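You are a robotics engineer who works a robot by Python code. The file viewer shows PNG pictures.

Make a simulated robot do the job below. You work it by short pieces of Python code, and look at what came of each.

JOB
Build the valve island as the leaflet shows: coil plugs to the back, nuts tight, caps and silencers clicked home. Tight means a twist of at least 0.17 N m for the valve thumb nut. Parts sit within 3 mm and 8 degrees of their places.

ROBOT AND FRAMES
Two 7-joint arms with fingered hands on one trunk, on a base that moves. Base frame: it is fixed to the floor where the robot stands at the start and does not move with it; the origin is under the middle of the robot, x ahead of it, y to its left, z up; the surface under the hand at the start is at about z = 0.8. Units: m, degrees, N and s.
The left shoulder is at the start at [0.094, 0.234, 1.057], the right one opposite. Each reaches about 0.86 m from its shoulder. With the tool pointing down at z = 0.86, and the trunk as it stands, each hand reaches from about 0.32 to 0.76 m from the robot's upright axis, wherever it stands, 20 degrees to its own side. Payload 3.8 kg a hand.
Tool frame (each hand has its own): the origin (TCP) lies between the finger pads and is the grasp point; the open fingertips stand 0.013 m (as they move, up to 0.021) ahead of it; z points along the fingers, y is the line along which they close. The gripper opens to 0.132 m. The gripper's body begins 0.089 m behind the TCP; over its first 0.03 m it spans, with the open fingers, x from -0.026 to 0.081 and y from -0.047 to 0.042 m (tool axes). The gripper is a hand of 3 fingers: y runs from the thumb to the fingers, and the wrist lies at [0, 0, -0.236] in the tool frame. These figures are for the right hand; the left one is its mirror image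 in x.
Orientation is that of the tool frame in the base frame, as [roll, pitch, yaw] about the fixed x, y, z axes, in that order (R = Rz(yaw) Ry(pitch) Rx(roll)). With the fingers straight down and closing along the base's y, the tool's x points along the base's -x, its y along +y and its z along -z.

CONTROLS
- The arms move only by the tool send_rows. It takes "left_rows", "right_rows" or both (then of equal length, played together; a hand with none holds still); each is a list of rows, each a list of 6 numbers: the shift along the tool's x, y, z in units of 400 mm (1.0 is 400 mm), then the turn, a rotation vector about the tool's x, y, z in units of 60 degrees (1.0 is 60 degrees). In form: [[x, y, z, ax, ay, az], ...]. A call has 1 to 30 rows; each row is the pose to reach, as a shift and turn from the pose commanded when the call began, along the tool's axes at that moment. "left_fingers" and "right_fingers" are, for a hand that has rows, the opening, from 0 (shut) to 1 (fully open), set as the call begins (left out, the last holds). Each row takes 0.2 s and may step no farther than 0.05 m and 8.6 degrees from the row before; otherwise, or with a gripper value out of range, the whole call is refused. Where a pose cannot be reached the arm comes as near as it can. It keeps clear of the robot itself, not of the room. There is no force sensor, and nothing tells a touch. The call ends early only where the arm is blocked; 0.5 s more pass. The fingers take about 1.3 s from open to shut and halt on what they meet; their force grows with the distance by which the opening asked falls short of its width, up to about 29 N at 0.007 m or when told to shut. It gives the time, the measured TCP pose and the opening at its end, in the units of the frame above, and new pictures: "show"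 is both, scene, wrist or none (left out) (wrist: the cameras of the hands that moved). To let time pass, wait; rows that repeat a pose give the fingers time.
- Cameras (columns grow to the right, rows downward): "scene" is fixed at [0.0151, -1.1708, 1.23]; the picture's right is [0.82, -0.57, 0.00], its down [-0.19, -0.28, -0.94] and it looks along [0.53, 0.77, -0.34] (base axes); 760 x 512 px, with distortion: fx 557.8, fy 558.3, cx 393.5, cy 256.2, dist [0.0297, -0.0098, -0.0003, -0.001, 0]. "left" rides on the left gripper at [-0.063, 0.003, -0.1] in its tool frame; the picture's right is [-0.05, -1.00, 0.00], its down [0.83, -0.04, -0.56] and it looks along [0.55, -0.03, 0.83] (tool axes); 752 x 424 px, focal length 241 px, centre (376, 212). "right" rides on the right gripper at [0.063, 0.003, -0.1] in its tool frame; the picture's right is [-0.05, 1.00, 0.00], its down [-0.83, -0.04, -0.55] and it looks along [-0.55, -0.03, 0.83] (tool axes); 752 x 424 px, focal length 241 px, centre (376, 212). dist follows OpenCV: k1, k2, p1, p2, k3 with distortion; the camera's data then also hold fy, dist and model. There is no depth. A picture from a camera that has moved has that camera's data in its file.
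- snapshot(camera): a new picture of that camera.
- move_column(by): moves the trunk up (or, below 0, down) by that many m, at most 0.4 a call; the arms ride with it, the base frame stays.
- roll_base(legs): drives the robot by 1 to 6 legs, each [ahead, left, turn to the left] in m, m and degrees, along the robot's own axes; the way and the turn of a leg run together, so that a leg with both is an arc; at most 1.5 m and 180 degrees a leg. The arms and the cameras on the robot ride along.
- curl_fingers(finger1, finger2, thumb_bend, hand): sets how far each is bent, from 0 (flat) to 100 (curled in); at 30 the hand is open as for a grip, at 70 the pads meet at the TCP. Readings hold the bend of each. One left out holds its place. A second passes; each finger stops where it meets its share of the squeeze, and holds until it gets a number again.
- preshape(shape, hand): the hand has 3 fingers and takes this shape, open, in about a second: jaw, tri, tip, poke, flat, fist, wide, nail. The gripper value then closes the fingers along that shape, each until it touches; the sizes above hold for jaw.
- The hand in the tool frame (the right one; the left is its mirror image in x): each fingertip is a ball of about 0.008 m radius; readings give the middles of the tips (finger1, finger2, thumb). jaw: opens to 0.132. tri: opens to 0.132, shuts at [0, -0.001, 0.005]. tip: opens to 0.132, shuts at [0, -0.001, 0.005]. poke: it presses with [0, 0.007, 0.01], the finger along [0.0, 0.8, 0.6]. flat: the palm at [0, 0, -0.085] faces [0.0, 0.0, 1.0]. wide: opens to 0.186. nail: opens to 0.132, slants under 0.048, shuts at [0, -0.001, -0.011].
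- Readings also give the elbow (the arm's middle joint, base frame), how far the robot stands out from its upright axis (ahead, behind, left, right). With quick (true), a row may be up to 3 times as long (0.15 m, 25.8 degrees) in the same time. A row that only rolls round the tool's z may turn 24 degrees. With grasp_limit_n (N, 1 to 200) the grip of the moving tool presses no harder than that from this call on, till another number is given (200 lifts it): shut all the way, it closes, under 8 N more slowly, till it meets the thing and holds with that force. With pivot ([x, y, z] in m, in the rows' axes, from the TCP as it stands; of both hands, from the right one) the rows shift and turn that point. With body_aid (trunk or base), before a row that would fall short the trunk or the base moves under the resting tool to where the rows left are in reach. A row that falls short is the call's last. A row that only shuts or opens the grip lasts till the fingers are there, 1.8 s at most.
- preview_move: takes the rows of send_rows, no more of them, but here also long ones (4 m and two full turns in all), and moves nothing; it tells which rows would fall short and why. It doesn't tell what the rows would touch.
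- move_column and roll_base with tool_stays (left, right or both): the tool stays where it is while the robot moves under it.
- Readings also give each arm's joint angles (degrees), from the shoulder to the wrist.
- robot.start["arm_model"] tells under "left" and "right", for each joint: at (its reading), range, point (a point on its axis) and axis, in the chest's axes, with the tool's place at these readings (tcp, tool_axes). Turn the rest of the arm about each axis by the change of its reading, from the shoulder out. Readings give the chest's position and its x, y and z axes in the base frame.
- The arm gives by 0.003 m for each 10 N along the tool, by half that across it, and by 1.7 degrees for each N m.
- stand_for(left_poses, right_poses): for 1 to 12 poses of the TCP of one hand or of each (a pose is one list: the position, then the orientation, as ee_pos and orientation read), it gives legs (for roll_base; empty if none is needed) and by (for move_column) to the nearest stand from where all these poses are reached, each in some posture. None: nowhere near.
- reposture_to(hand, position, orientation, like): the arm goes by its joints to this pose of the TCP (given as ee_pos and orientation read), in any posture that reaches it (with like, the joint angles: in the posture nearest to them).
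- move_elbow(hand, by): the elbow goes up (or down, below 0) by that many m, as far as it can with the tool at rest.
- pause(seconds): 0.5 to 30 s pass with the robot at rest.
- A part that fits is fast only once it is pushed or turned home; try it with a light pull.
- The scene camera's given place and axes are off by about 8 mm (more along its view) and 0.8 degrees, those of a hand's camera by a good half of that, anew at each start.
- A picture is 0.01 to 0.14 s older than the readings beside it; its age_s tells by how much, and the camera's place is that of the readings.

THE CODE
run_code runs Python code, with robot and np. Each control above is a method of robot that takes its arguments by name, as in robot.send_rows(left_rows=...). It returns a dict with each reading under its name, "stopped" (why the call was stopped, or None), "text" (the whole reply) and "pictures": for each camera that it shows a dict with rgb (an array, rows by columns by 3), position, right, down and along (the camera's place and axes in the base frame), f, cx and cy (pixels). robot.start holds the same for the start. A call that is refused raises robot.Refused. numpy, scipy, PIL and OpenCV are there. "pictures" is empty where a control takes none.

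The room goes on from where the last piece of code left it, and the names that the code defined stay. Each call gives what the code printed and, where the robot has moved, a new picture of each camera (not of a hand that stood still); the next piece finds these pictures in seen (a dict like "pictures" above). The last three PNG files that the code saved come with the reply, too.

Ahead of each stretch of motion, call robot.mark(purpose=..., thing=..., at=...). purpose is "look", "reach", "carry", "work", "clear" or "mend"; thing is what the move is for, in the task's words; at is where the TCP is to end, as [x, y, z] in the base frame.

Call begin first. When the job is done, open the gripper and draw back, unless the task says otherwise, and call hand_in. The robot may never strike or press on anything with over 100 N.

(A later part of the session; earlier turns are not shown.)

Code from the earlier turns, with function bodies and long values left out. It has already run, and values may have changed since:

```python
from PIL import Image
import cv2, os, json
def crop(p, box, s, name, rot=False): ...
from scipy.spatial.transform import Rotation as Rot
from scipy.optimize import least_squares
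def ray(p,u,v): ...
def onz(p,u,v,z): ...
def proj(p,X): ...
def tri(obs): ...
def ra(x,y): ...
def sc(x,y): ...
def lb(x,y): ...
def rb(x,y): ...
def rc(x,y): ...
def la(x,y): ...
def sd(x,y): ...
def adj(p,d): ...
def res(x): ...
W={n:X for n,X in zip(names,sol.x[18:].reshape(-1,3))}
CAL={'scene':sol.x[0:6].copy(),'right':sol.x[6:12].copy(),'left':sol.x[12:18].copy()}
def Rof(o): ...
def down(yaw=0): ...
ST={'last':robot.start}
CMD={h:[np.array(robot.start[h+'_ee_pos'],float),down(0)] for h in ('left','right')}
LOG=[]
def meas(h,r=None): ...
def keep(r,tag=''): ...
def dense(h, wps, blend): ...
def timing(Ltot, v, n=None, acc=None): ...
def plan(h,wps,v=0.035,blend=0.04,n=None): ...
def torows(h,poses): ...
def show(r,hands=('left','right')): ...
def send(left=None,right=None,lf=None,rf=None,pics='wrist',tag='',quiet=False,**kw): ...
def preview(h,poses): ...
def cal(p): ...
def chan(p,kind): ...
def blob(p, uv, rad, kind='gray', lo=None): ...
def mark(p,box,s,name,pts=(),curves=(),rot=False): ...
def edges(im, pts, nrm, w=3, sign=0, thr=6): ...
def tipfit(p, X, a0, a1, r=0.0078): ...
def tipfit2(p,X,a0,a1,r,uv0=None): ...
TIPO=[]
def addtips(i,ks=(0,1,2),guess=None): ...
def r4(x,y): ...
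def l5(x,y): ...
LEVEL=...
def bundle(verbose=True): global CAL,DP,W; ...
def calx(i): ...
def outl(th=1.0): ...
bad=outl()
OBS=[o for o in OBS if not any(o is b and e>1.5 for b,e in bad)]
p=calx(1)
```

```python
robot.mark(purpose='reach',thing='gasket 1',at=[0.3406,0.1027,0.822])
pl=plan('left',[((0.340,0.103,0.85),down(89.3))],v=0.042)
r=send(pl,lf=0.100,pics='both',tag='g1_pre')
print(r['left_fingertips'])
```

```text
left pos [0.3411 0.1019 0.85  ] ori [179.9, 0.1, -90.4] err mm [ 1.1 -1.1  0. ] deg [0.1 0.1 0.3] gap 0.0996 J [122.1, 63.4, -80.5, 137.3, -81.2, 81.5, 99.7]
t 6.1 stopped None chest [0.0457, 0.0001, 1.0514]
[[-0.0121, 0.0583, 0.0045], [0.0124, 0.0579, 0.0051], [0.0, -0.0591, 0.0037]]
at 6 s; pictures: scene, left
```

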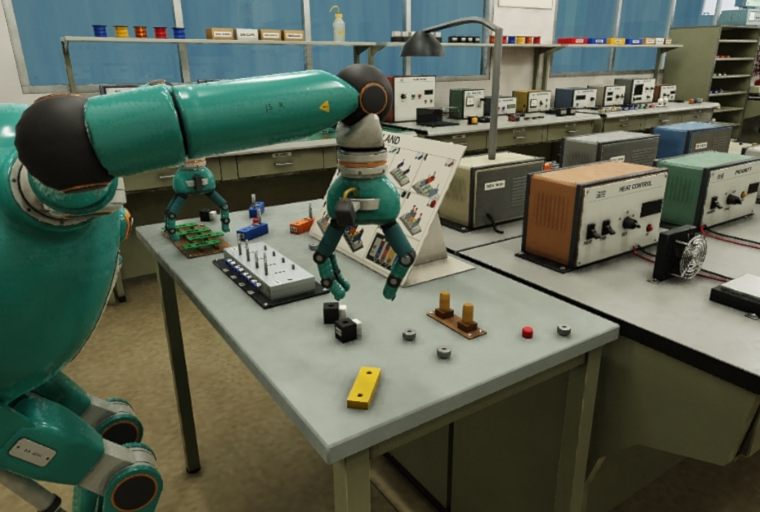

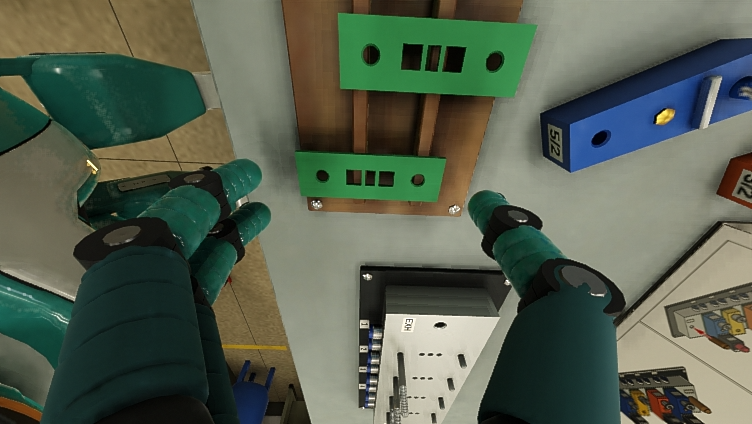

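```python
def circ(c,r,n=32,a0=0,a1=360):
    t=np.radians(np.linspace(a0,a1,n,endpoint=(a1-a0)<360)); u=np.stack([np.cos(t),np.sin(t),0*t],1)
    return np.asarray(c)+r*u, u
def imgn(p,X,N):
    # image normal of a curve in a level plane with in-plane normal N
    T=np.cross([0,0,1.],N); a=proj(p,X); t=proj(p,X+1e-4*T)-a; n=np.stack([t[:,1],-t[:,0]],1); n/=np.linalg.norm(n,axis=1)[:,None]
    s=np.sign(((proj(p,X+1e-4*N)-a)*n).sum(1)); return a,n*s[:,None]
def fitcirc(p,c,r,kind='G',sign=1,ws=(3,1.5),arc=(0,360),freer=True,thr=5):
    # level circle at height c[2]; sign=+1: brighter outside
    im=chan(p,kind) if kind!='rgb' else p['rgb'].astype(float); c=np.array(c,float)
    for w in ws:
        X,N=circ(c,r,48,*arc); a,n=imgn(p,X,N); e,ok=edges(im,a,n,w,sign,thr)
        if ok.sum()<10: return None
        Q=np.array([onz(p,*q,c[2]) for q in e[ok]])[:,:2]
        s=least_squares(lambda x:(np.linalg.norm(Q-x[:2]/1000,axis=1)-(x[2]/1000 if freer else r))*1000,np.r_[c[:2],r]*1000,loss='soft_l1',f_scale=0.15)
        c[:2]=s.x[:2]/1000; r=s.x[2]/1000 if freer else r
    return c,r,np.sqrt(np.mean(s.fun**2)),e[ok]
i=len(LOG)-1; print(LOG[i]['cam'],i); p=cal(LOG[i]); pts=[]
OBS=[o for o in OBS if not(o[0]==5 and o[1][0]=='g')]
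for j,ns in ((5,['g1f','g1b','g2f','g2b','g3f','g3b','g4f','g4b']),(i,['g1f','g1b','g2f','g2b'])):
    pj=cal(LOG[j])
    for n in ns:
        c,rr,rms,e=fitcirc(pj,W[n],0.0036); print(j,n,(c-W[n])*1000,rr,rms); OBS.append((j,n,*proj(pj,c),0.2))
        if j==i: pts+=list(e)
for n in ['p10','p11','p12','p20','p21','p22','p30','p31','p40','p41']:
    uv=proj(p,W[n]); b=blob(p,uv,2.2); print(n,uv,b)
    if b is not None and np.hypot(*(b[:2]-uv))<3: pts.append(b); OBS.append((i,n,b[0],b[1],0.3))
addtips(i)
mark(p,(290,0,550,424),3,'a.png',pts)
s=bundle(); outl()
for n in ['g1f','g1b','g2f','g2b','p11','p41','st1']: print(n,W[n])
```

```text
left 7
5 g1f [-0.1344  0.027   0.    ] 0.003490400354098089 0.13850949393433437
5 g1b [-0.1409 -0.0476  0.    ] 0.0038643710301713547 0.18627171954792446
5 g2f [-0.0595  0.1385  0.    ] 0.0037649419388233614 0.19287170395523723
5 g2b [ 0.0271 -0.0614  0.    ] 0.003763875410976196 0.17966372461318625
5 g3f [-0.0944 -0.027   0.    ] 0.0034388293622541876 0.12665920956597349
5 g3b [ 0.0612 -0.1264  0.    ] 0.0036927974026110593 0.21012481513467407
5 g4f [ 0.1337 -0.1548  0.    ] 0.0034669562669732154 0.11952570120516076
5 g4b [ 0.021  -0.0892  0.    ] 0.003637816572633804 0.3097116006380831
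7 g1f [-0.2244 -1.0812  0.    ] 0.00364724186692989 0.16471094659562868
7 g1b [-0.0448 -1.0241  0.    ] 0.003986217216926482 0.23689824409596477
7 g2f [ 0.0813 -0.679   0.    ] 0.0038639399306091247 0.16744982274081877
7 g2b [ 0.2831 -0.6554  0.    ] 0.004059903374291963 0.15020717430229594
p10 [438.806  353.0214] [438.7101 354.3254   9.9444]
p11 [430.2378 352.8073] [430.0336 354.099   11.1667]
p12 [421.5946 352.599 ] [421.4436 353.944   11.6111]
p20 [429.984  376.7189] [429.7755 378.0632   7.9722]
p21 [422.2892 376.5634] [422.1419 377.7781   8.0833]
p22 [414.5476 376.379 ] [414.4948 377.6051   7.8333]
p30 [422.7572 395.8298] [422.592  397.2935   5.6389]
p31 [415.8129 395.6481] [415.5754 397.095    4.9722]
p40 [416.8777 411.5632] [416.6175 412.9862   3.9167]
p41 [410.5761 411.4345] [410.3647 412.7688   4.8611]
7 left 0 [243.5019 174.8546] 0.22647415071131116
7 left 1 [254.8888 215.8534] 0.2779651267854638
7 left 2 [485.394  206.9823] 0.24878937808577836
rms 0.6279724151859708
scene [ -6.3335   5.4143 -10.2367   4.1768  -0.2804   3.2712] +- [1.9387 2.4898 3.1755 2.5785 1.8729 2.882 ]
right [ 0.3705 -4.4775 -1.9386  0.8041  1.476  -1.4329] +- [0.3309 0.4086 0.4837 1.8668 1.3397 1.2727]
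left [ 4.3169 -0.9324  2.9891  3.4767 -2.5884  6.5619] +- [0.2852 0.2475 0.4411 1.2041 1.1893 1.3381]
1 [-0.1106 -0.1695  0.3137  0.9627 -0.7274  0.4452]
2 [-0.1614  0.2782 -0.0544 -0.4402  0.2425  2.2553]
4 [ 0.0207  0.1737 -0.2534 -0.8748  0.6668 -0.3477]
5 [ 0.043  -0.0949 -0.161   0.1308 -0.5952 -0.7472]
7 [ 0.0166 -0.1054  0.221   0.4008  0.0993 -0.0893]
(0, 'tFL') [-0.827  -0.7298]
(0, 'st3') [0.0157 1.1074]
(0, 'cap0') [0.7297 0.7442]
tip 1 [-0.6221 -1.8243]
tip 1 [-0.2145 -0.2829]
tip 2 [-1.1334  0.3931]
tip 2 [-4.0593 -0.1739]
tip 4 [ 1.285  -0.4499]
tip 4 [0.1802 1.2808]
tip 4 [0.2232 1.3415]
tip 5 [ 1.0448 -0.1421]
tip 5 [-1.0075  0.796 ]
tip 5 [-0.0859  1.2049]
tip 7 [ 0.4729 -1.7966]
tip 7 [2.5395 0.1507]
tip 7 [ 2.1719 -1.293 ]
g1f [0.3131 0.1026 0.8196]
g1b [0.3691 0.1019 0.8195]
g2f [0.3398 0.1626 0.8196]
g2b [0.3958 0.162  0.8195]
p11 [ 0.4007 -0.0663  0.8352]
p41 [ 0.3993 -0.2104  0.8352]
st1 [ 0.3733 -0.0661  0.8801]
at 6 s; pictures: a.png
```

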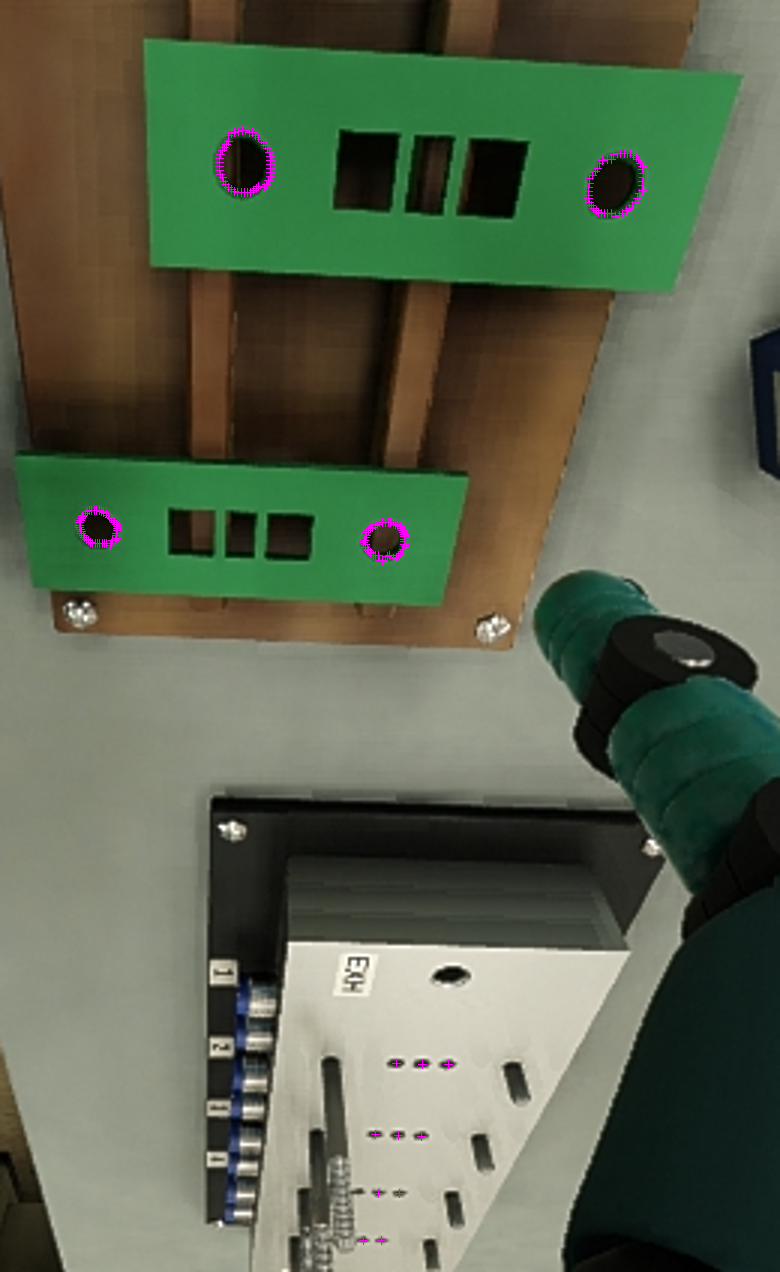

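```python
def corr(h,pos,R=None,k=1.0,kr=1.0):
    # commanded pose that should bring the measured pose to (pos,R)
    pm,Rm=meas(h); pc,Rc=CMD[h]
    e=(Rc*Rm.inv()).as_rotvec()*kr
    return (np.array(pos,float)+k*(pc-pm), Rot.from_rotvec(e)*R if R is not None else Rc)
def grip(h,gap,lim=None,pics='wrist',tag='',n=1):
    kw={} if lim is None else {'grasp_limit_n':lim}
    a={h:[tuple(CMD[h])]*n, h[0]+'f':gap}
    return send(**a,pics=pics,tag=tag,**kw)
pl=plan('left',[corr('left',(0.3411,0.10225,0.8223),down(89.3),kr=0.7)],v=0.015)
r=send(pl,tag='g1_low')
r=grip('left',0,10,tag='g1_grip'); print(r['left_fingertips'])
crop(LOG[-2],(220,130,530,280),4,'a.png');crop(LOG[-1],(220,130,530,280),4,'b.png')
```

```text
left pos [0.3396 0.101  0.8216] ori [179.8, 0.1, -90.6] err mm [-0.4 -2.3 -0.7] deg [0.17 0.27 0.31] gap 0.0996 J [118.6, 61.9, -82.7, 137.5, -86.6, 80.1, 100.8]
t 7.2 stopped None chest [0.0457, 0.0001, 1.0514]
left pos [0.3397 0.101  0.8219] ori [179.9, 0.1, -90.6] err mm [-0.3 -2.3 -0.4] deg [0.17 0.17 0.31] gap 0.0777 J [118.7, 61.9, -82.7, 137.6, -86.6, 80.1, 100.8]
t 8.8 stopped None chest [0.0457, 0.0001, 1.0514]
[[-0.0124, 0.0455, 0.0051], [0.0119, 0.0465, 0.0052], [0.0003, -0.051, 0.0044]]
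at 9 s; pictures: scene, left, a.png, b.png
```

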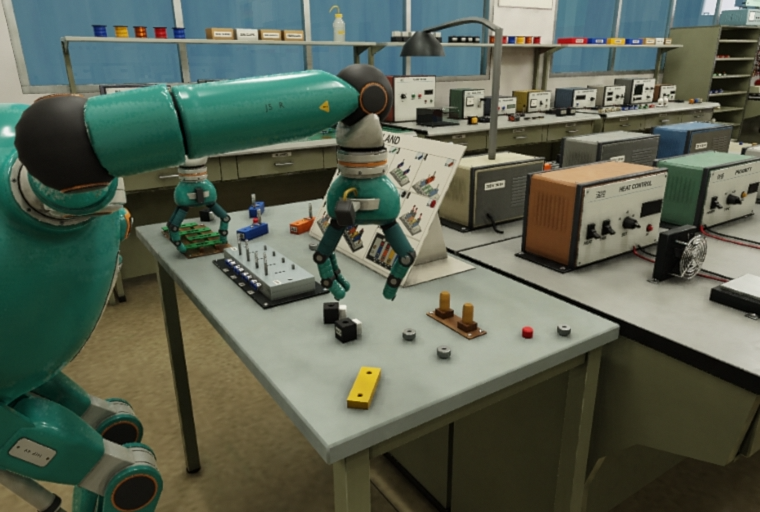

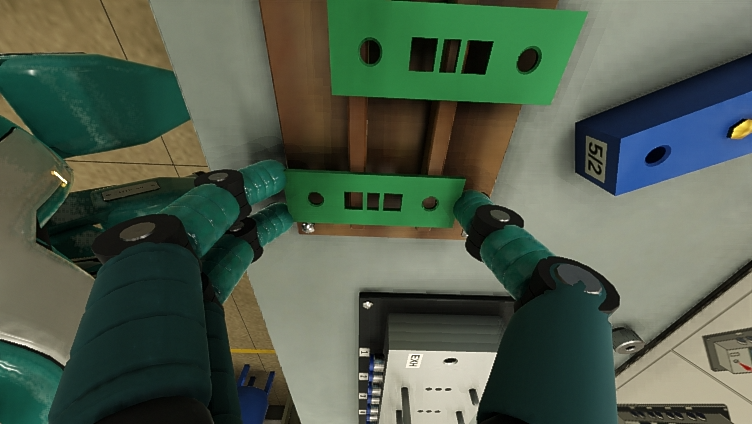

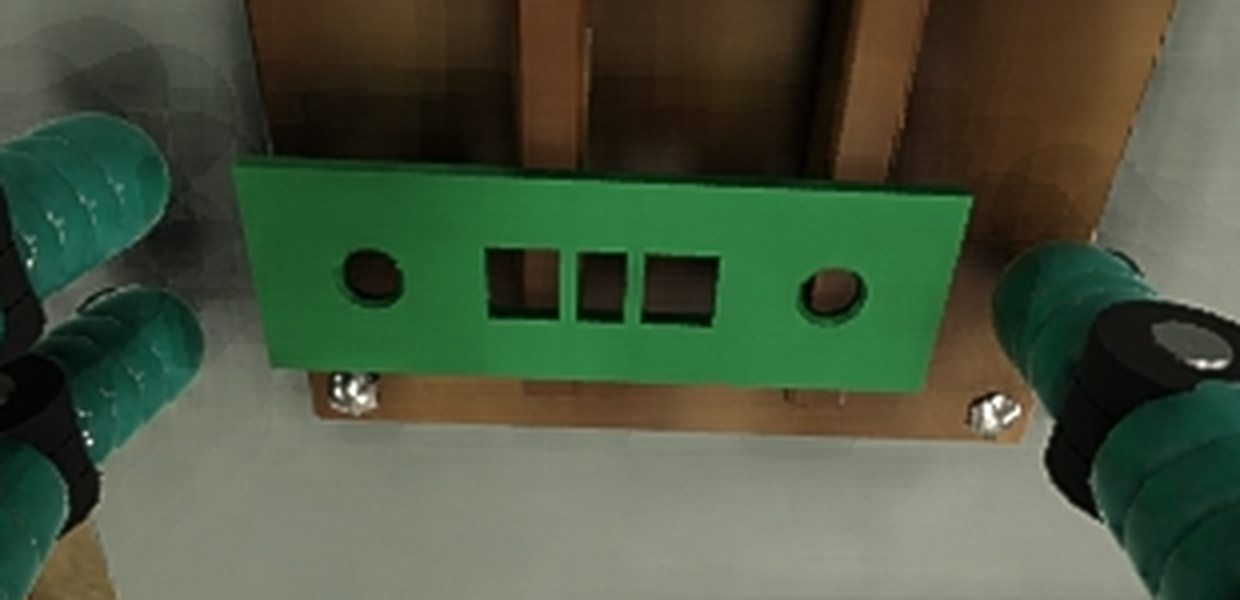

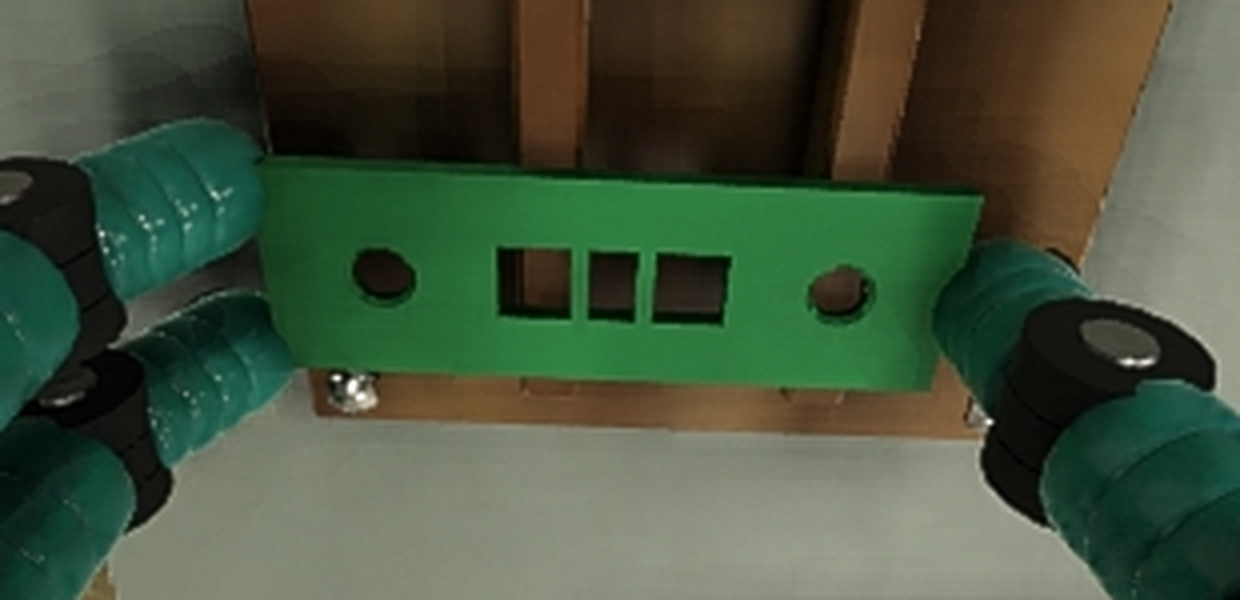

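```python
def seg(a,b,n,nrm,trim=0.0012):
    a=np.array(a,float);b=np.array(b,float);d=(b-a)/np.linalg.norm(b-a)
    P=np.linspace(a+d*trim,b-d*trim,n); return P,np.tile(d,(n,1)),np.tile(np.array(nrm,float),(n,1))
def rect(x0,x1,y0,y1,z,out=1,sides='abcd',step=0.002):
    L=[]
    nx=max(3,int((x1-x0)/step)); ny=max(3,int((y1-y0)/step))
    if 'a' in sides: L.append(seg((x0,y0,z),(x1,y0,z),nx,(0,-out,0)))
    if 'b' in sides: L.append(seg((x0,y1,z),(x1,y1,z),nx,(0,out,0)))
    if 'c' in sides: L.append(seg((x0,y0,z),(x0,y1,z),ny,(-out,0,0)))
    if 'd' in sides: L.append(seg((x1,y0,z),(x1,y1,z),ny,(out,0,0)))
    return L
def ring(c,r,out=1,n=24,a0=0,a1=360):
    P,N=circ(c,r,n,a0,a1); return [(P,np.cross([0,0,1.],N),N*out)]
def join(L): return tuple(np.concatenate([l[k] for l in L]) for k in range(3))
def fitpart(p,model,pos,R,sig=(2,2,2,2,2,2),ws=(4,2,1.5),im=None,sign=0,thr=5,out=None,s=5,mask=None):
    # sig: prior sigmas in mm and degrees (base axes)
    P,T,N=model; pos0=np.array(pos,float); R0=R; x=np.zeros(6); sig=np.array(sig,float)
    im=p['rgb'].astype(float) if im is None else im
    def pose(x): return pos0+x[:3]/1000, Rot.from_rotvec(np.radians(x[3:]))*R0
    for w in ws:
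        q,Rq=pose(x); X=q+Rq.apply(P); a=proj(p,X); t=proj(p,X+1e-4*Rq.apply(T))-a
        n=np.stack([t[:,1],-t[:,0]],1); n/=np.linalg.norm(n,axis=1)[:,None]
        n*=np.sign(((proj(p,X+1e-4*Rq.apply(N))-a)*n).sum(1))[:,None]
        e,ok=edges(im,a,n,w,sign,thr)
        if mask is not None: ok&=~mask[np.clip(e[:,1].round().astype(int),0,mask.shape[0]-1),np.clip(e[:,0].round().astype(int),0,mask.shape[1]-1)]
        def f(x):
            q,Rq=pose(x); return np.r_[((proj(p,q+Rq.apply(P[ok]))-e[ok])*n[ok]).sum(1)/0.5,x/sig]
        so=least_squares(f,x,loss='soft_l1',f_scale=0.7); x=so.x
    q,Rq=pose(x); rr=so.fun[:-6]*0.5
    info=dict(n=int(ok.sum()),of=len(P),med=round(float(np.median(np.abs(rr))),2),dx=x,sd=np.sqrt(np.diag(np.linalg.inv(so.jac.T@so.jac))))
    if out:
        a=proj(p,q+Rq.apply(P)); lo=np.maximum(a.min(0)-25,0).astype(int); hi=np.minimum(a.max(0)+25,[p['rgb'].shape[1],p['rgb'].shape[0]]).astype(int)
        dots(p,(lo[0],lo[1],hi[0],hi[1]),s,out,a)
    return q,Rq,info
def dots(p,box,s,name,a,b=()):
    im=Image.fromarray(p['rgb']).crop(box); im=np.array(im.resize((int(im.width*s),int(im.height*s)),Image.BICUBIC))
    for pts,col in ((a,(255,0,255)),(b,(255,40,0))):
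        for q in pts:
            x,y=(np.asarray(q)[:2]+.5-box[:2])*s-.5; cv2.circle(im,(int(round(x*16)),int(round(y*16))),20,col,-1,cv2.LINE_AA,4)
    Image.fromarray(im).save(name)
def Rz(a): return Rot.from_euler('z',a,degrees=True)
p=cal(LOG[-2]); c=np.array([0.3411,0.10225,0.8196])
for nme,(x,y) in dict(a=(233,167),b=(972,197),c=(272,366),d=(922,391),s1a=(485,248),s1b=(559,320),s2a=(578,253),s2b=(625,323),s3a=(645,255),s3b=(715,327)).items(): print(nme,Rz(0.7).apply(onz(p,220+x/4-.5,130+y/4-.5,0.8196)-c)*1000)
```

```text
a [-41.2015  13.9881   0.    ]
b [40.6701 14.3795  0.    ]
c [-41.0541 -12.8741   0.    ]
d [ 41.0004 -12.7581   0.    ]
s1a [-13.901    5.2285   0.    ]
s1b [-5.2618 -4.2582  0.    ]
s2a [-3.1587  5.0971  0.    ]
s2b [ 2.7457 -4.2992  0.    ]
s3a [4.6105 5.2136 0.    ]
s3b [13.7156 -4.3421  0.    ]
at 9 s; pictures: none, as the robot has not moved
```

```python
for j in (7,8):
    pj=cal(LOG[j]); cs={}
    for n in ['g1f','g1b','g2f','g2b']:
        c,rr,rms,e=fitcirc(pj,W[n],0.0038,ws=(2,1.2)); cs[n]=c; print(j,n,(c-W[n])*1000,rr,rms)
    print(np.linalg.norm(cs['g1f']-cs['g1b']),np.linalg.norm(cs['g2f']-cs['g2b']))
GM=join(rect(-.042,.042,-.014,.014,0)+rect(-.014,-.005,-.0048,.0048,0,-1)+rect(-.003,.003,-.0048,.0048,0,-1)+rect(.005,.014,-.0048,.0048,0,-1))
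def dims(p,c,yaw,z):
    # position of each straight edge of the gasket in its own frame
    im=p['rgb'].astype(float); o=[]
    for P,T,N in rect(-.042,.042,-.014,.014,0)+rect(-.014,-.005,-.0048,.0048,0,-1)+rect(.005,.014,-.0048,.0048,0,-1):
        X=np.r_[c,z]+Rz(yaw).apply(P); a,n=imgn(p,X,Rz(yaw).apply(N)); e,ok=edges(chan(p,'green'),a,n,3,-1,4)
        if ok.sum()<2: o.append(np.nan); continue
        Q=Rz(-yaw).apply(np.array([onz(p,*q,z) for q in e[ok]])-np.r_[c,z]); o.append(np.median(Q[:,int(abs(N[0,1])>.5)])*1000)
    return np.round(o,2)
for j in (5,7,8):
    print(j,dims(cal(LOG[j]),(0.3411,0.10225),-0.7,0.8196)); print(j,dims(cal(LOG[j]),(0.3678,0.1623),-0.6,0.8196))
crop(LOG[8],(320,0,600,115),5,'a.png')
```

```text
7 g1f [-0.1239 -0.1881  0.    ] 0.0036301032785117306 0.14246905155918893
7 g1b [-0.0139 -0.1972  0.    ] 0.004003967590442573 0.19842332155102727
7 g2f [ 0.0104 -0.0223  0.    ] 0.003855905946596318 0.13857847683149607
7 g2b [ 0.1054 -0.0256  0.    ] 0.004051428398713847 0.1369624012616663
0.056074197708414666 0.05612013644881703
8 g1f [0.5506 0.2693 0.    ] 0.003962045455824748 0.17544231425592177
8 g1b [-0.5756  0.5637  0.    ] 0.004031424209465024 0.16869067093272946
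8 g2f [ 0.0468 -0.4968  0.    ] 0.0038001950010953345 0.1310386634672764
8 g2b [-0.9791 -0.2267  0.    ] 0.00386597402972867 0.12023863076748441
0.05483498099083127 0.054996639779416774
5 [-14.23  14.04 -42.6   41.66  -4.67   4.6  -13.97  -5.91  -4.86   4.4    4.92  13.  ]
5 [-14.49  14.01 -40.36  41.49  -4.67   4.5  -13.88  -5.83  -4.82   4.53   4.86  13.08]
7 [-14.57  13.98 -42.46  41.77  -5.13   4.36 -14.25  -5.47  -5.15   4.32   4.82  13.39]
7 [-14.45  13.8  -42.38  41.92  -5.15   4.51 -14.08  -5.52  -5.07   4.51   4.86  13.51]
8 [-13.19  14.53 -41.32  41.01  -4.12   5.28 -13.7   -5.28  -4.09   5.2    4.72  13.25]
8 [-14.5   13.42 -41.95  41.    -5.43   4.18 -14.44  -5.79  -5.29   4.19   4.22  13.13]
at 9 s; pictures: a.png
```

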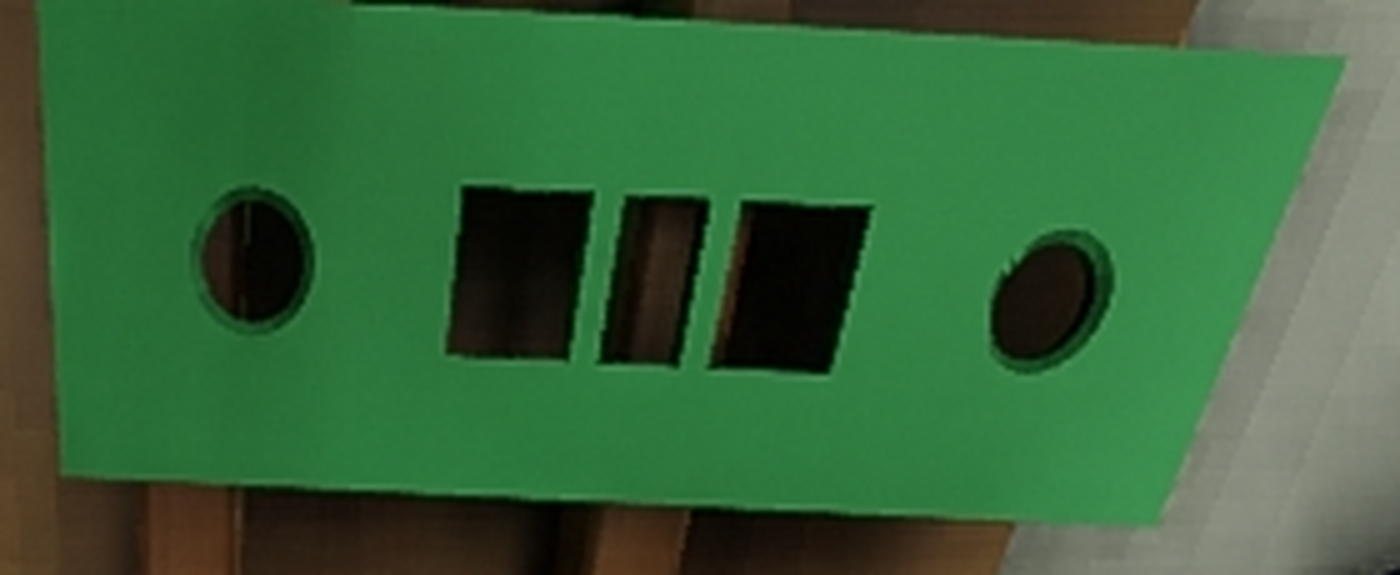

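```python
def pnp(p,obs,sig=(2,2,2,0.2,0.2,0.2)):
    # obs: list of (X,uv,sigma); returns corrected camera; shift in base axes (mm, deg)
    X=np.array([o[0] for o in obs]); U=np.array([o[1][:2] for o in obs]); sg=np.array([o[2] for o in obs])
    def mk(x):
        q=dict(p); R=Rot.from_rotvec(np.radians(x[3:])); q['position']=p['position']+x[:3]/1000
        for k in('right','down','along'): q[k]=R.apply(p[k])
        return q
    s=least_squares(lambda x:np.r_[((proj(mk(x),X)-U)/sg[:,None]).ravel(),x/np.array(sig)],np.zeros(6),loss='soft_l1')
    return mk(s.x),s.x,np.sqrt(np.mean(s.fun[:-6]**2))
for j in (7,8,9):
    pj=cal(LOG[j]); ob=[]
    for n in ['g2f','g2b']+(['g1f','g1b'] if j<9 else []):
        c,rr,rms,e=fitcirc(pj,W[n],0.0038,ws=(2,1.2)); ob.append((W[n],proj(pj,c),0.3))
    for n in ['p10','p11','p12','p20','p21','p22']:
        uv=proj(pj,W[n]); b=blob(pj,uv,2.2)
        if b is not None: ob.append((W[n],b,0.3)); print(n,b[:2]-uv)
    q,x,rms=pnp(pj,ob); print(j,x,rms,LOG[j]['age_s'],LOG[j]['position'],LOG[j]['rd']['left_ee_pos'])
```

```text
p10 [0.0692 0.331 ]
p11 [-0.047   0.3343]
p12 [0.0304 0.3994]
p20 [-0.0427  0.3981]
p21 [0.0115 0.2926]
p22 [0.064  0.3002]
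7 [-0.0081  0.0337 -0.3256 -0.0037 -0.0132  0.0049] 0.15457142209694363 0.043 [0.3378 0.1637 0.9513] [0.3411, 0.1019, 0.85]
p10 [-0.195  -2.7557]
p11 [-0.1201 -2.8382]
p12 [-0.0859 -2.9023]
p20 [ 0.1352 -2.7455]
p21 [ 0.1773 -2.7177]
p22 [ 0.1365 -2.5952]
8 [-0.1465  0.647   1.5166 -0.1066 -0.1109 -0.1185] 0.5643507344730202 0.052 [0.3373 0.1623 0.9206] [0.3396, 0.101, 0.8216]
p10 [-0.3    -2.7236]
p11 [-0.2079 -2.7307]
p12 [-0.1099 -2.7584]
p20 [-0.0207 -2.5273]
p21 [-0.0525 -2.6272]
p22 [ 0.1793 -2.647 ]
9 [ 0.0969  0.5728  1.5895 -0.101   0.0049 -0.1101] 0.25895438681597654 0.051 [0.3373 0.1623 0.9209] [0.3397, 0.101, 0.8219]
at 9 s; pictures: none, as the robot has not moved
```

```python
for j,q in enumerate(LOG):
    h=q['cam']
    if h=='scene': continue
    pos,R=meas(h,q['rd']); M=np.array([q['right'],q['down'],q['along']]).T
    print(j,h,R.inv().apply(q['position']-pos)*1000,(R.inv()*Rot.from_matrix(M)).as_euler('xyz',degrees=True))
print(CMD['left'][0],CMD['left'][1].as_euler('xyz',degrees=True))
# own FK from joints
AM=robot.start['arm_model']
def fk(h,J,chest=None,axes=None):
    m=AM[h]; T=np.eye(4)
    for a0,pt,ax,a in zip(m['at'],m['point'],m['axis'],J):
        R=Rot.from_rotvec(np.radians(a-a0)*np.array(ax)/np.linalg.norm(ax)).as_matrix(); A=np.eye(4); A[:3,:3]=R; A[:3,3]=np.array(pt)-R@pt; T=T@A
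    p=T[:3,:3]@m['tcp']+T[:3,3]; R=T[:3,:3]@np.array(m['tool_axes']).T
    if chest is not None: C=np.array(axes).T; p=C@p+chest; R=C@R
    return p,R
for j in (2,5,7,8,9):
    d=LOG[j]['rd']; print(j,fk('left',d['left_joint angles'],d['chest position'],d['chest axes'])[0],d['left_ee_pos'],d['robot x, y, heading'],d['chest position'],d['chest axes'][0])
```

```text
1 right [  62.106     3.3916 -102.6   ] [-33.7682   0.0223  92.9329]
2 left [ -62.7    1.9 -100.8] [-33.7404  -0.1348 -93.085 ]
4 right [  63.8802    3.1952 -102.6963] [-33.7177   0.0579  93.1418]
5 left [ -61.8    2.8 -100.4] [-33.6482  -0.051  -92.9817]
7 left [ -61.9522    3.908  -101.1854] [-33.7678  -0.0261 -92.9689]
8 left [-61.4452   3.287  -98.882 ] [-33.764    0.0782 -93.0849]
9 left [-61.4442   3.2144 -98.8875] [-33.7948   0.0356 -93.0903]
[0.34   0.1033 0.8223] [-179.9297   -0.0697  -90.9101]
2 [0.5199 0.2464 1.0371] [0.5201, 0.2475, 1.0362] [-0.0012, 0.0031, -0.1] [0.0466, -0.0009, 1.0489] [0.874, 0.0, -0.4859]
5 [0.3452 0.1036 0.9119] [0.3449, 0.1037, 0.9116] [-0.0012, 0.0031, -0.1] [0.047, -0.0002, 1.048] [0.8729, 0.0, -0.4879]
7 [0.3395 0.1025 0.8512] [0.3411, 0.1019, 0.85] [-0.0012, 0.0031, -0.1] [0.0457, 0.0001, 1.0514] [0.8753, 0.0, -0.4835]
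8 [0.3393 0.1017 0.8229] [0.3396, 0.101, 0.8216] [-0.0012, 0.0031, -0.1] [0.0457, 0.0001, 1.0514] [0.8753, 0.0, -0.4836]
9 [0.339  0.1016 0.8234] [0.3397, 0.101, 0.8219] [-0.0012, 0.0031, -0.1] [0.0457, 0.0001, 1.0514] [0.8753, 0.0, -0.4835]
at 9 s; pictures: none, as the robot has not moved
```

```python
NOM={'left':(np.array([-0.062,0.003,-0.1005]),Rof([-33.74,0,-93.04])),'right':(np.array([0.063,0.003,-0.102]),Rof([-33.74,0,93.04]))}
def toolest(h,d,q=None):
    p1,R1=meas(h,d); p2,M2=fk(h,d[h+'_joint angles'],d['chest position'],d['chest axes'])
    ps=[p1,p2]; Rs=[R1.as_quat(),Rot.from_matrix(M2).as_quat()]
    if q is not None:
        Rc=Rot.from_matrix(np.array([q['right0'],q['down0'],q['along0']]).T); R3=Rc*NOM[h][1].inv(); Rs+=[R3.as_quat()]*2
    R=Rot.from_quat(Rs).mean()
    if q is not None: ps.append(q['position0']-R.apply(NOM[h][0]))
    return np.mean(ps,0),R
def fix(q):
    if q['cam']=='scene' or 'position0' in q: return
    for k in('position','right','down','along'): q[k+'0']=np.array(q[k])
    h=q['cam']; pos,R=toolest(h,q['rd'],q); q['tool']=(pos,R)
    q['position']=pos+R.apply(NOM[h][0]); q['right'],q['down'],q['along']=(R*NOM[h][1]).as_matrix().T
_keep=keep
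def keep(r,tag=''):
    n=len(LOG); _keep(r,tag)
    for q in LOG[n:]: fix(q)
for q in LOG: fix(q)
# fingertips: re-express with the averaged tool pose
T2=[]
for i,X,uv in TIPO:
    h=LOG[i]['cam']; pos,R=meas(h,LOG[i]['rd']); t=R.inv().apply(X-pos); p2,R2=LOG[i]['tool']; T2.append((i,p2+R2.apply(t),uv))
TIPO=T2
for j in (8,9):
    pj=cal(LOG[j])
    for n in ['g2f','g2b']+(['g1f','g1b'] if j<9 else []):
        c,rr,rms,e=fitcirc(pj,W[n],0.0038,ws=(3,2,1.2)); OBS.append((j,n,*proj(pj,c),0.3))
    for n in ['p10','p11','p12','p20','p21','p22']:
        b=blob(pj,proj(pj,W[n]),2.2); OBS.append((j,n,b[0],b[1],0.3))
import inspect
s=bundle(); outl()
for n in ['g1f','g1b','g2f','g2b','p11','p41','st1','st3','st4','exR','tFL','tBR','blA','nut1']: print(n,W[n])
```

```text
rms 0.5318435587029353
scene [-5.7298  5.7071 -9.7209  4.449  -0.8549  2.4138] +- [1.8859 2.4863 3.0987 2.5824 1.8138 2.8209]
right [ 0.6524 -4.1687 -1.909   0.704   2.5765 -2.0995] +- [0.308  0.3437 0.4369 1.4738 1.1007 1.1659]
left [ 4.1512 -0.9898  2.8462  3.3443 -2.8914  6.3084] +- [0.2547 0.2298 0.3696 1.0008 1.1486 1.1249]
1 [-0.0186  0.027   0.2532  0.0342  0.0431  0.3171]
2 [-0.126   0.0565 -0.0663  0.193   0.2261  0.6554]
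4 [-0.0049  0.0534 -0.1441 -0.1289  0.014  -0.1812]
5 [ 0.0689 -0.1307  0.3657  0.0111 -0.6072 -0.6648]
7 [-0.0987 -0.1144  0.5036  0.0977  0.0816 -0.7414]
8 [-0.0606  0.1301 -0.3343 -0.0402 -0.156   0.8149]
9 [ 0.1071  0.086  -0.263  -0.1668  0.1524  0.1829]
(0, 'tFL') [-0.8492 -0.7472]
(0, 'st3') [0.023  1.1493]
(0, 'cap0') [0.726  0.6979]
tip 1 [-0.213  -0.3153]
tip 1 [0.0995 1.3228]
tip 2 [ 0.4539 -0.242 ]
tip 2 [-1.3596 -1.0981]
tip 4 [ 1.3784 -2.0029]
tip 4 [0.085  0.2017]
tip 4 [-0.8665 -0.2138]
tip 5 [ 1.7586 -0.1419]
tip 5 [-0.4086  0.6534]
tip 5 [0.217  1.1894]
tip 7 [-1.838  -1.0415]
tip 7 [0.4704 0.9881]
tip 7 [ 0.8521 -0.216 ]
g1f [0.3129 0.1026 0.8193]
g1b [0.3689 0.102  0.8192]
g2f [0.3396 0.1628 0.8193]
g2b [0.3956 0.1622 0.8192]
p11 [ 0.4007 -0.0663  0.8348]
p41 [ 0.3994 -0.2104  0.8349]
st1 [ 0.3733 -0.0661  0.8798]
st3 [ 0.3726 -0.1618  0.8659]
st4 [ 0.3724 -0.21    0.88  ]
exR [ 0.3996 -0.2566  0.8344]
tFL [ 0.3561 -0.006   0.8343]
tBR [ 0.4441 -0.2704  0.8343]
blA [ 0.3633 -0.5933  0.8124]
nut1 [ 0.4816 -0.5271  0.8142]
at 9 s; pictures: none, as the robot has not moved
```

```python
MC=np.array([0.40005,-0.13835,0.8343]); MY=-0.52
def man(x,y,z=0): return MC+Rz(MY).apply([x,y,z])
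def sty(k): return 0.072-0.048*(k-1)
GM=join(rect(-.042,.042,-.014,.014,0,sides='ab')+rect(-.014,-.0052,-.0047,.0047,0,-1)+rect(-.003,.003,-.0047,.0047,0,-1)+rect(.0052,.014,-.0047,.0047,0,-1))
def inhand(q,pos,R):
    tp,tR=q['tool']; return tR.inv().apply(pos-tp), tR.inv()*R
def outhand(q,H):
    tp,tR=q['tool']; return tp+tR.apply(H[0]), tR*H[1]
def toolfor(H,pos,R):
    tR=R*H[1].inv(); return np.array(pos)-tR.apply(H[0]), tR
def pr_(H): return np.round(H[0]*1000,2), np.round(H[1].as_euler('xyz',degrees=True),2)
def gchan(p):
    a=p['rgb'].astype(float); g=a[...,1]-0.5*(a[...,0]+a[...,2]); return g
for j in (8,9):
    q=LOG[j]; p=cal(q)
    gp,gR,info=fitpart(p,GM,(0.3412,0.1024,0.8193),Rz(-0.7),im=gchan(p),sign=-1,out='a.png'); print(gp,gR.as_euler('xyz',degrees=True),info)
    H=inhand(q,gp,gR); print(pr_(H))
tp,tR=toolfor(H,man(0,sty(4),0.0457+0.003+0.005),Rz(MY)); print(tp,tR.as_euler('xyz',degrees=True))
```

```text
[0.3406 0.102  0.8183] [-2.5261  2.3061 -2.3061] {'n': 130, 'of': 130, 'med': 0.22, 'dx': array([-0.6331, -0.374 , -1.0154, -2.4645,  2.3712, -1.5548]), 'sd': array([0.0602, 0.3808, 0.6655, 0.7445, 0.6984, 0.4298])}
(array([-1.  , -1.14,  3.21]), array([177.38,  -2.14, -88.27]))
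[0.3419 0.102  0.8184] [-2.7214  2.8025 -2.801 ] {'n': 128, 'of': 130, 'med': 0.23, 'dx': array([ 0.7049, -0.3634, -0.8642, -2.6341,  2.8839, -2.0337]), 'sd': array([0.0614, 0.3716, 0.6494, 0.7345, 0.7201, 0.4474])}
(array([-1.06, -2.49,  3.42]), array([177.21,  -2.72, -87.8 ]))
[ 0.3968 -0.2116  0.8912] [-177.178     2.6881  -88.3221]
at 9 s; pictures: a.png
```

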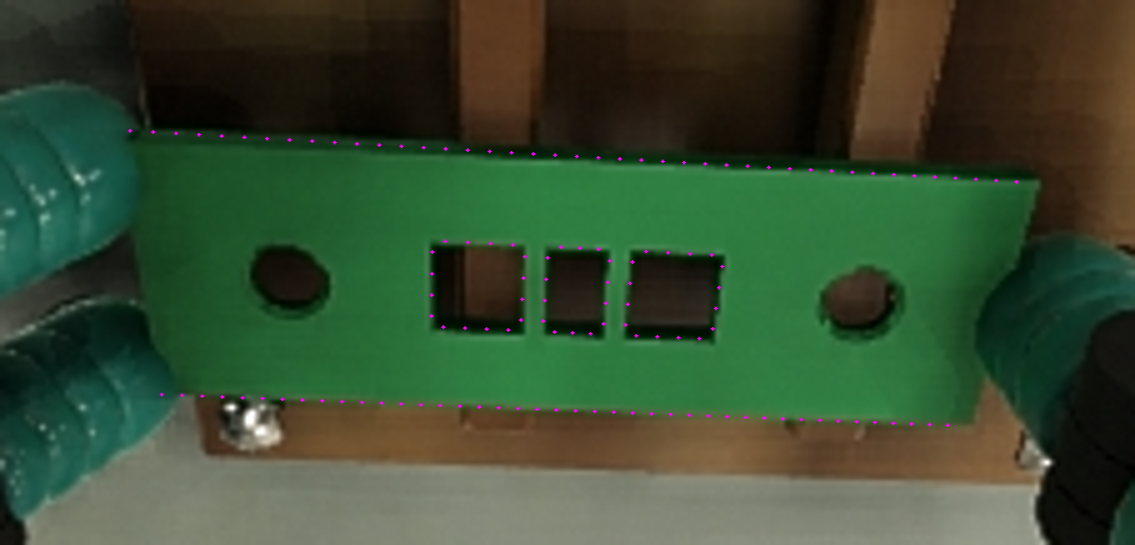

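```python
def lum(p): return p['rgb'].astype(float)@[0.299,0.587,0.114]
GM=join(rect(-.040,.040,-.014,.014,0,sides='b')+rect(-.014,-.0052,-.0047,.0047,0,-1)+rect(-.003,.003,-.0047,.0047,0,-1)+rect(.0052,.014,-.0047,.0047,0,-1))
GM2=join([GM]+rect(-.040,.040,-.014,.014,0,sides='a')+ring((-.028,0,0),.0039,-1,16)+ring((.028,0,0),.0039,-1,16))
for j in (7,8,9):
    q=LOG[j]; p=calx(j)
    for mod,sg in ((GM,-1),(GM2,0)):
        gp,gR,info=fitpart(p,mod,(0.3409 if j<9 else 0.3421,0.1023,0.8193),Rz(-0.7),sig=(2,2,.1,.1,.1,2),ws=(2,1.2),im=lum(p),sign=sg,thr=3,out='a.png'); print(j,gp,gR.as_euler('xyz',degrees=True),info['med'],info['n'])
def tocam(p,pos,R):
    C=Rot.from_matrix(np.array([p['right'],p['down'],p['along']]).T); return C.inv().apply(pos-p['position']), C.inv()*R
def fromcam(p,K):
    C=Rot.from_matrix(np.array([p['right'],p['down'],p['along']]).T); return p['position']+C.apply(K[0]), C*K[1]
K=tocam(p,gp,gR)
H=inhand(q,*fromcam(cal(q),K)); print(pr_(H))
tp,tR=toolfor(H,man(0,sty(4),0.0457+0.003+0.005),Rz(MY)); print(tp,tR.as_euler('xyz',degrees=True))
```

```text
7 [0.3405 0.1021 0.8193] [-0.0156  0.0006 -0.5458] 0.19 86
7 [0.3406 0.1021 0.8193] [-0.0662 -0.0225 -0.499 ] 0.22 158
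8 [0.3405 0.1023 0.8193] [-0.0195 -0.0007 -0.5214] 0.19 86
8 [0.3406 0.1022 0.8193] [-0.152  -0.0383 -0.4693] 0.23 153
9 [0.342  0.1022 0.8193] [-0.0176 -0.0002 -0.6061] 0.19 86
9 [0.3421 0.1022 0.8193] [-0.1142 -0.0467 -0.6403] 0.22 147
(array([-1.12, -2.53,  2.83]), array([179.82,   0.12, -89.97]))
[ 0.3969 -0.2115  0.8908] [179.8841   0.1814 -90.4903]
at 9 s; pictures: a.png
```

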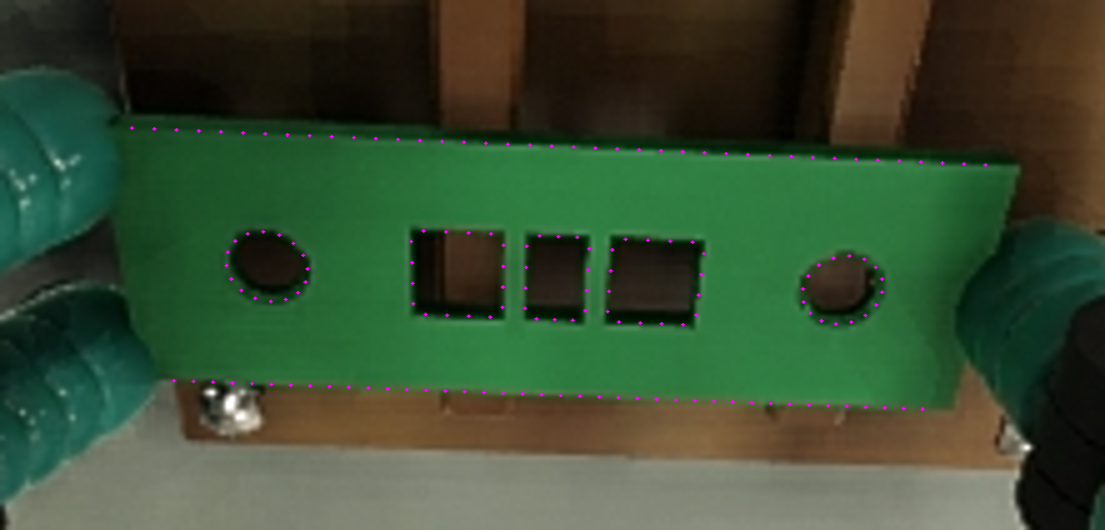

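```python
def est(h): return toolest(h,ST['last'])
def offs(h):
    p,R=est(h); return (p-CMD[h][0])*1000, np.degrees((R*CMD[h][1].inv()).as_rotvec())
print(offs('left'))
robot.mark(purpose='carry',thing='gasket 1 to station 4',at=[0.397,-0.2115,0.842])
c=CMD['left'][0]
tR=down(89.5)
pl=plan('left',[((c[0],c[1],0.91),tR),((tp[0],tp[1]+0.0005,0.912),),((tp[0],tp[1]+0.0005,0.892),)],v=0.036,blend=[0.05,0.015])
print(len(pl))
r=send(pl,tag='g1_over'); print(offs('left'),r['left_fingertips'])
crop(LOG[-1],(230,0,530,300),4,'a.png')
```

```text
(array([-0.6324, -2.0592,  0.3307]), array([0.177 , 0.1721, 0.2465]))
13
left pos [ 0.3952 -0.2112  0.8885] ori [179.8, 0.2, -90.6] err mm [-1.7 -0.2 -3.5] deg [ 0.2  0.2 -0.1] gap 0.0768 J [137.1, 7.7, -80.2, 69.8, -74.3, 87.3, 90.3]
t 11.8 stopped None chest [0.0463, 0.0001, 1.0485]
(array([-1.7567, -0.5055, -3.0059]), array([ 0.1795,  0.187 , -0.0789])) [[-0.0125, 0.0453, 0.0047], [0.0122, 0.045, 0.0048], [0.0003, -0.051, 0.0044]]
at 12 s; pictures: scene, left, a.png
```

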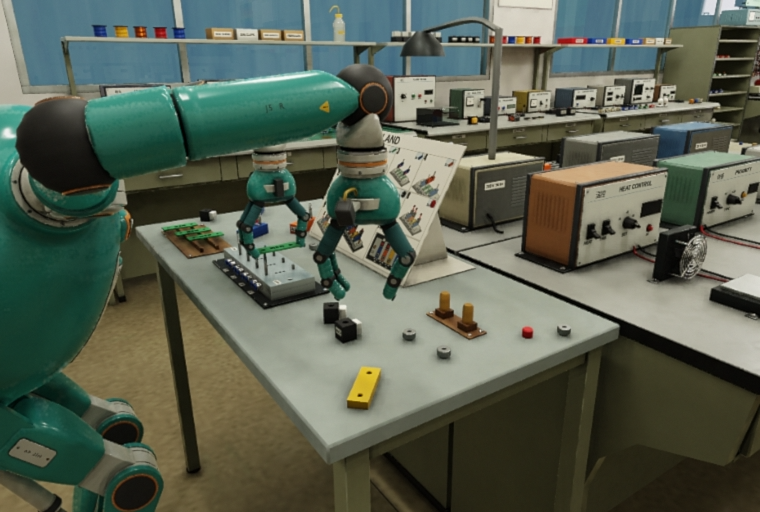

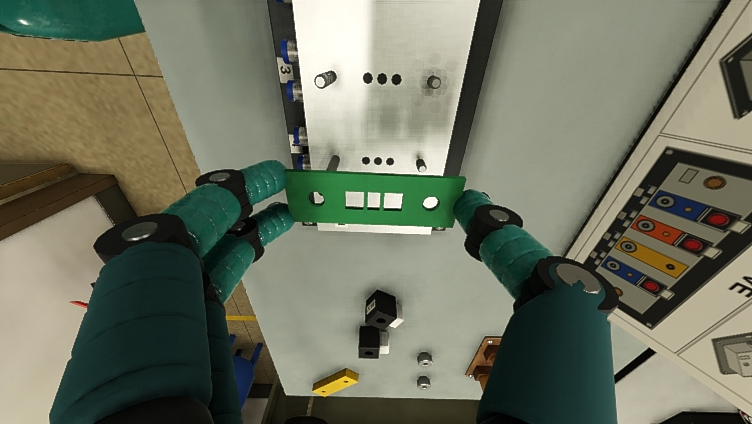

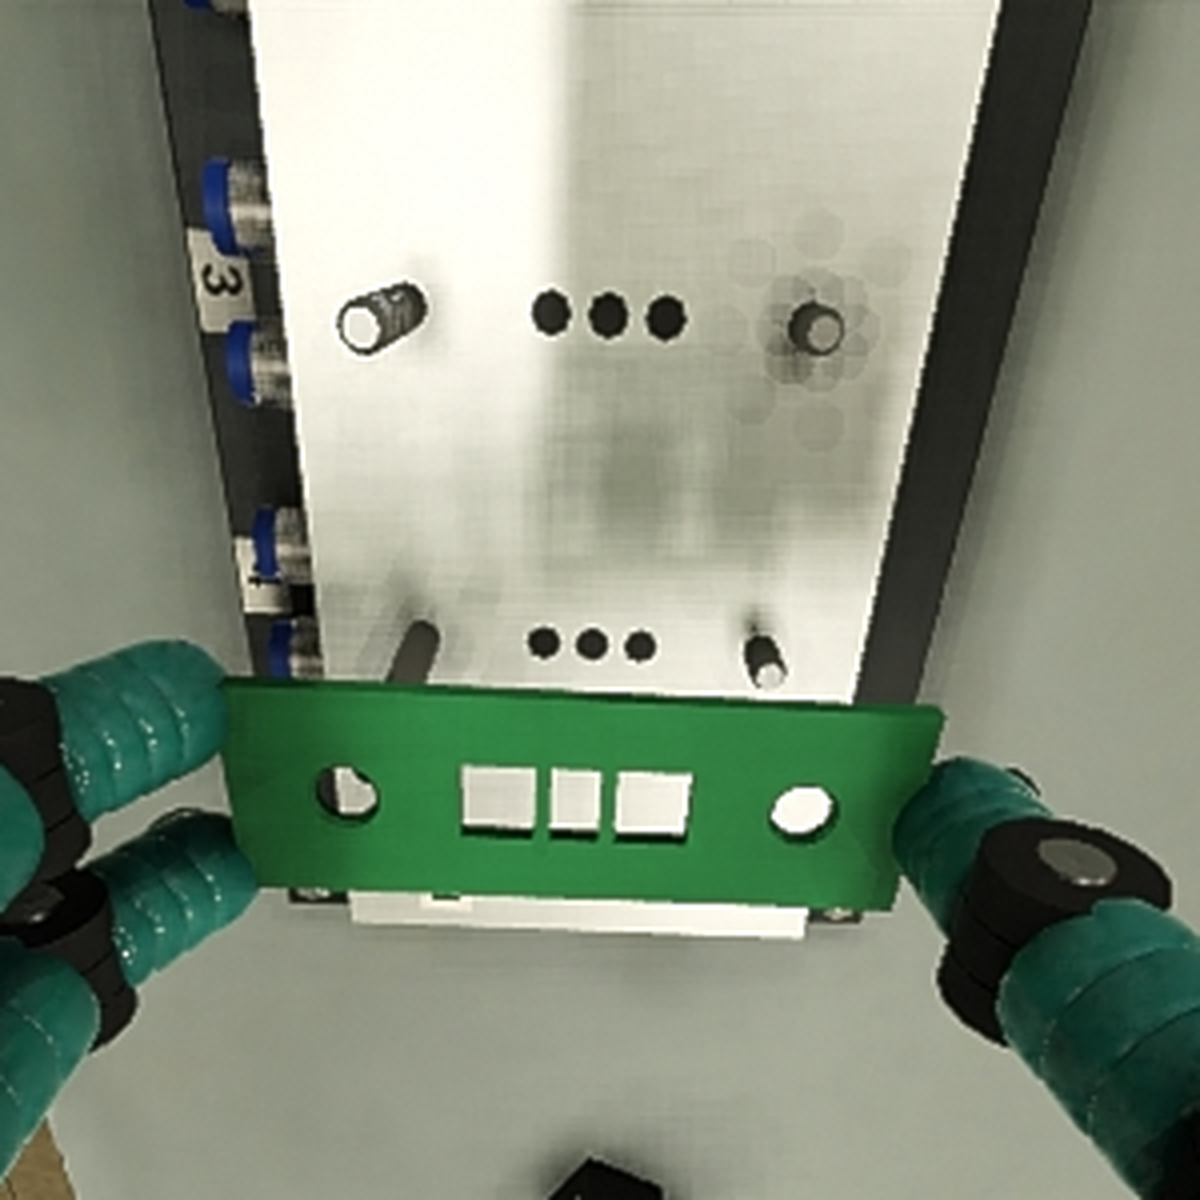

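```python
def ports(p,ks,rad=None,tol=5,verbose=False):
    ob=[]
    for k in ks:
        for j,dx in enumerate((0.008,0,-0.008)):
            X=man(dx,sty(k),0.0005); uv=proj(p,X)
            if not(8<uv[0]<744 and 8<uv[1]<416): continue
            f=fitcirc(p,X,0.0027,'gray',1,ws=(3,1.5),thr=10)
            if f is None or f[2]>0.2 or abs(f[1]-0.0027)>0.0005: 
                if verbose: print('bad port',k,j,f and f[:3])
                continue
            if verbose: print(k,j,(f[0]-X)*1000,f[1],f[2])
            ob.append((X,proj(p,f[0]),0.15,f'p{k}{j}'))
    return ob
j=len(LOG)-1; q=LOG[j]; p=cal(q)
ob=ports(p,(3,4),verbose=True)
pp,x,rms=pnp(p,ob,sig=(0.7,0.7,0.7,0.06,0.06,0.06)); print(x,rms)
for nme,X,r0 in (('st3',man(-0.028,sty(3),0.0316),0.002),('pin3',man(0.028,sty(3),0.010),0.002),('pin4',man(0.028,sty(4),0.010),0.002)):
    f=fitcirc(pp,X,r0,'gray',-1,ws=(2.5,1.2)); print(nme,Rz(-MY).apply(f[0]-X)*1000,f[1],f[2])
g0,R0=outhand(q,H); g0,R0=fromcam(pp,tocam(p,g0,R0))
gp,gR,info=fitpart(pp,GM2,g0,R0,sig=(1,1,.1,.1,.1,1),ws=(2,1.2),im=lum(p),sign=0,thr=3,out='a.png'); print(gp,gR.as_euler('xyz',degrees=True),info)
print('gasket rel. station',Rz(-MY).apply(g0-man(0,sty(4)))*1000, (Rz(-MY)*R0).as_euler('xyz',degrees=True))
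cur=[proj(pp,circ(man(-0.028,sty(k),z),0.003)[0]) for k,z in ((3,0),(3,0.0306),(4,0),(4,0.02),(4,0.0447))]+[proj(pp,circ(man(0.028,sty(k),z),0.003)[0]) for k in (3,4) for z in (0,0.009)]
cur+=[proj(pp,np.array([man(-.045,-.132),man(-.045,.132)])),proj(pp,np.array([man(.045,-.132),man(.045,.0)])),proj(pp,np.array([man(-.045,-.132),man(.045,-.132)]))]
mark(pp,(280,50,480,245),6,'b.png',curves=cur)
```

```text
3 0 [0.5707 0.5231 0.    ] 0.002700144054432016 0.07668264198021686
3 1 [0.6041 0.4833 0.    ] 0.0027198426995414266 0.08550769806170003
3 2 [0.6665 0.4471 0.    ] 0.0026753686546284725 0.07545331191201436
4 0 [0.6364 0.6768 0.    ] 0.002606439497873611 0.08750475716741417
4 1 [0.6279 0.6635 0.    ] 0.002668010492201412 0.06875235218488202
4 2 [0.6631 0.627  0.    ] 0.0026460878562264037 0.09481616977487776
[-0.6056 -0.422   0.5046 -0.0095  0.0076 -0.0172] 0.26625067081587306
st3 [-0.1097 -0.0603  0.    ] 0.0020034538703146004 0.06408700344080058
pin3 [ 0.1132 -0.0281  0.    ] 0.0019688857971921167 0.07338676405251018
pin4 [ 0.0713 -0.077   0.    ] 0.0018348294122659608 0.11247510010018688
[ 0.3971 -0.2109  0.8865] [ 0.0238  0.0478 -0.665 ] {'n': 151, 'of': 158, 'med': 0.25, 'dx': array([ 0.1901,  0.0578, -0.074 ,  0.0466, -0.0033, -0.0033]), 'sd': array([0.0637, 0.0861, 0.1425, 0.1208, 0.0987, 0.103 ])}
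gasket rel. station [-2.4703 -0.5952 52.316 ] [-0.0228  0.0506 -0.1418]
at 12 s; pictures: a.png, b.png
```

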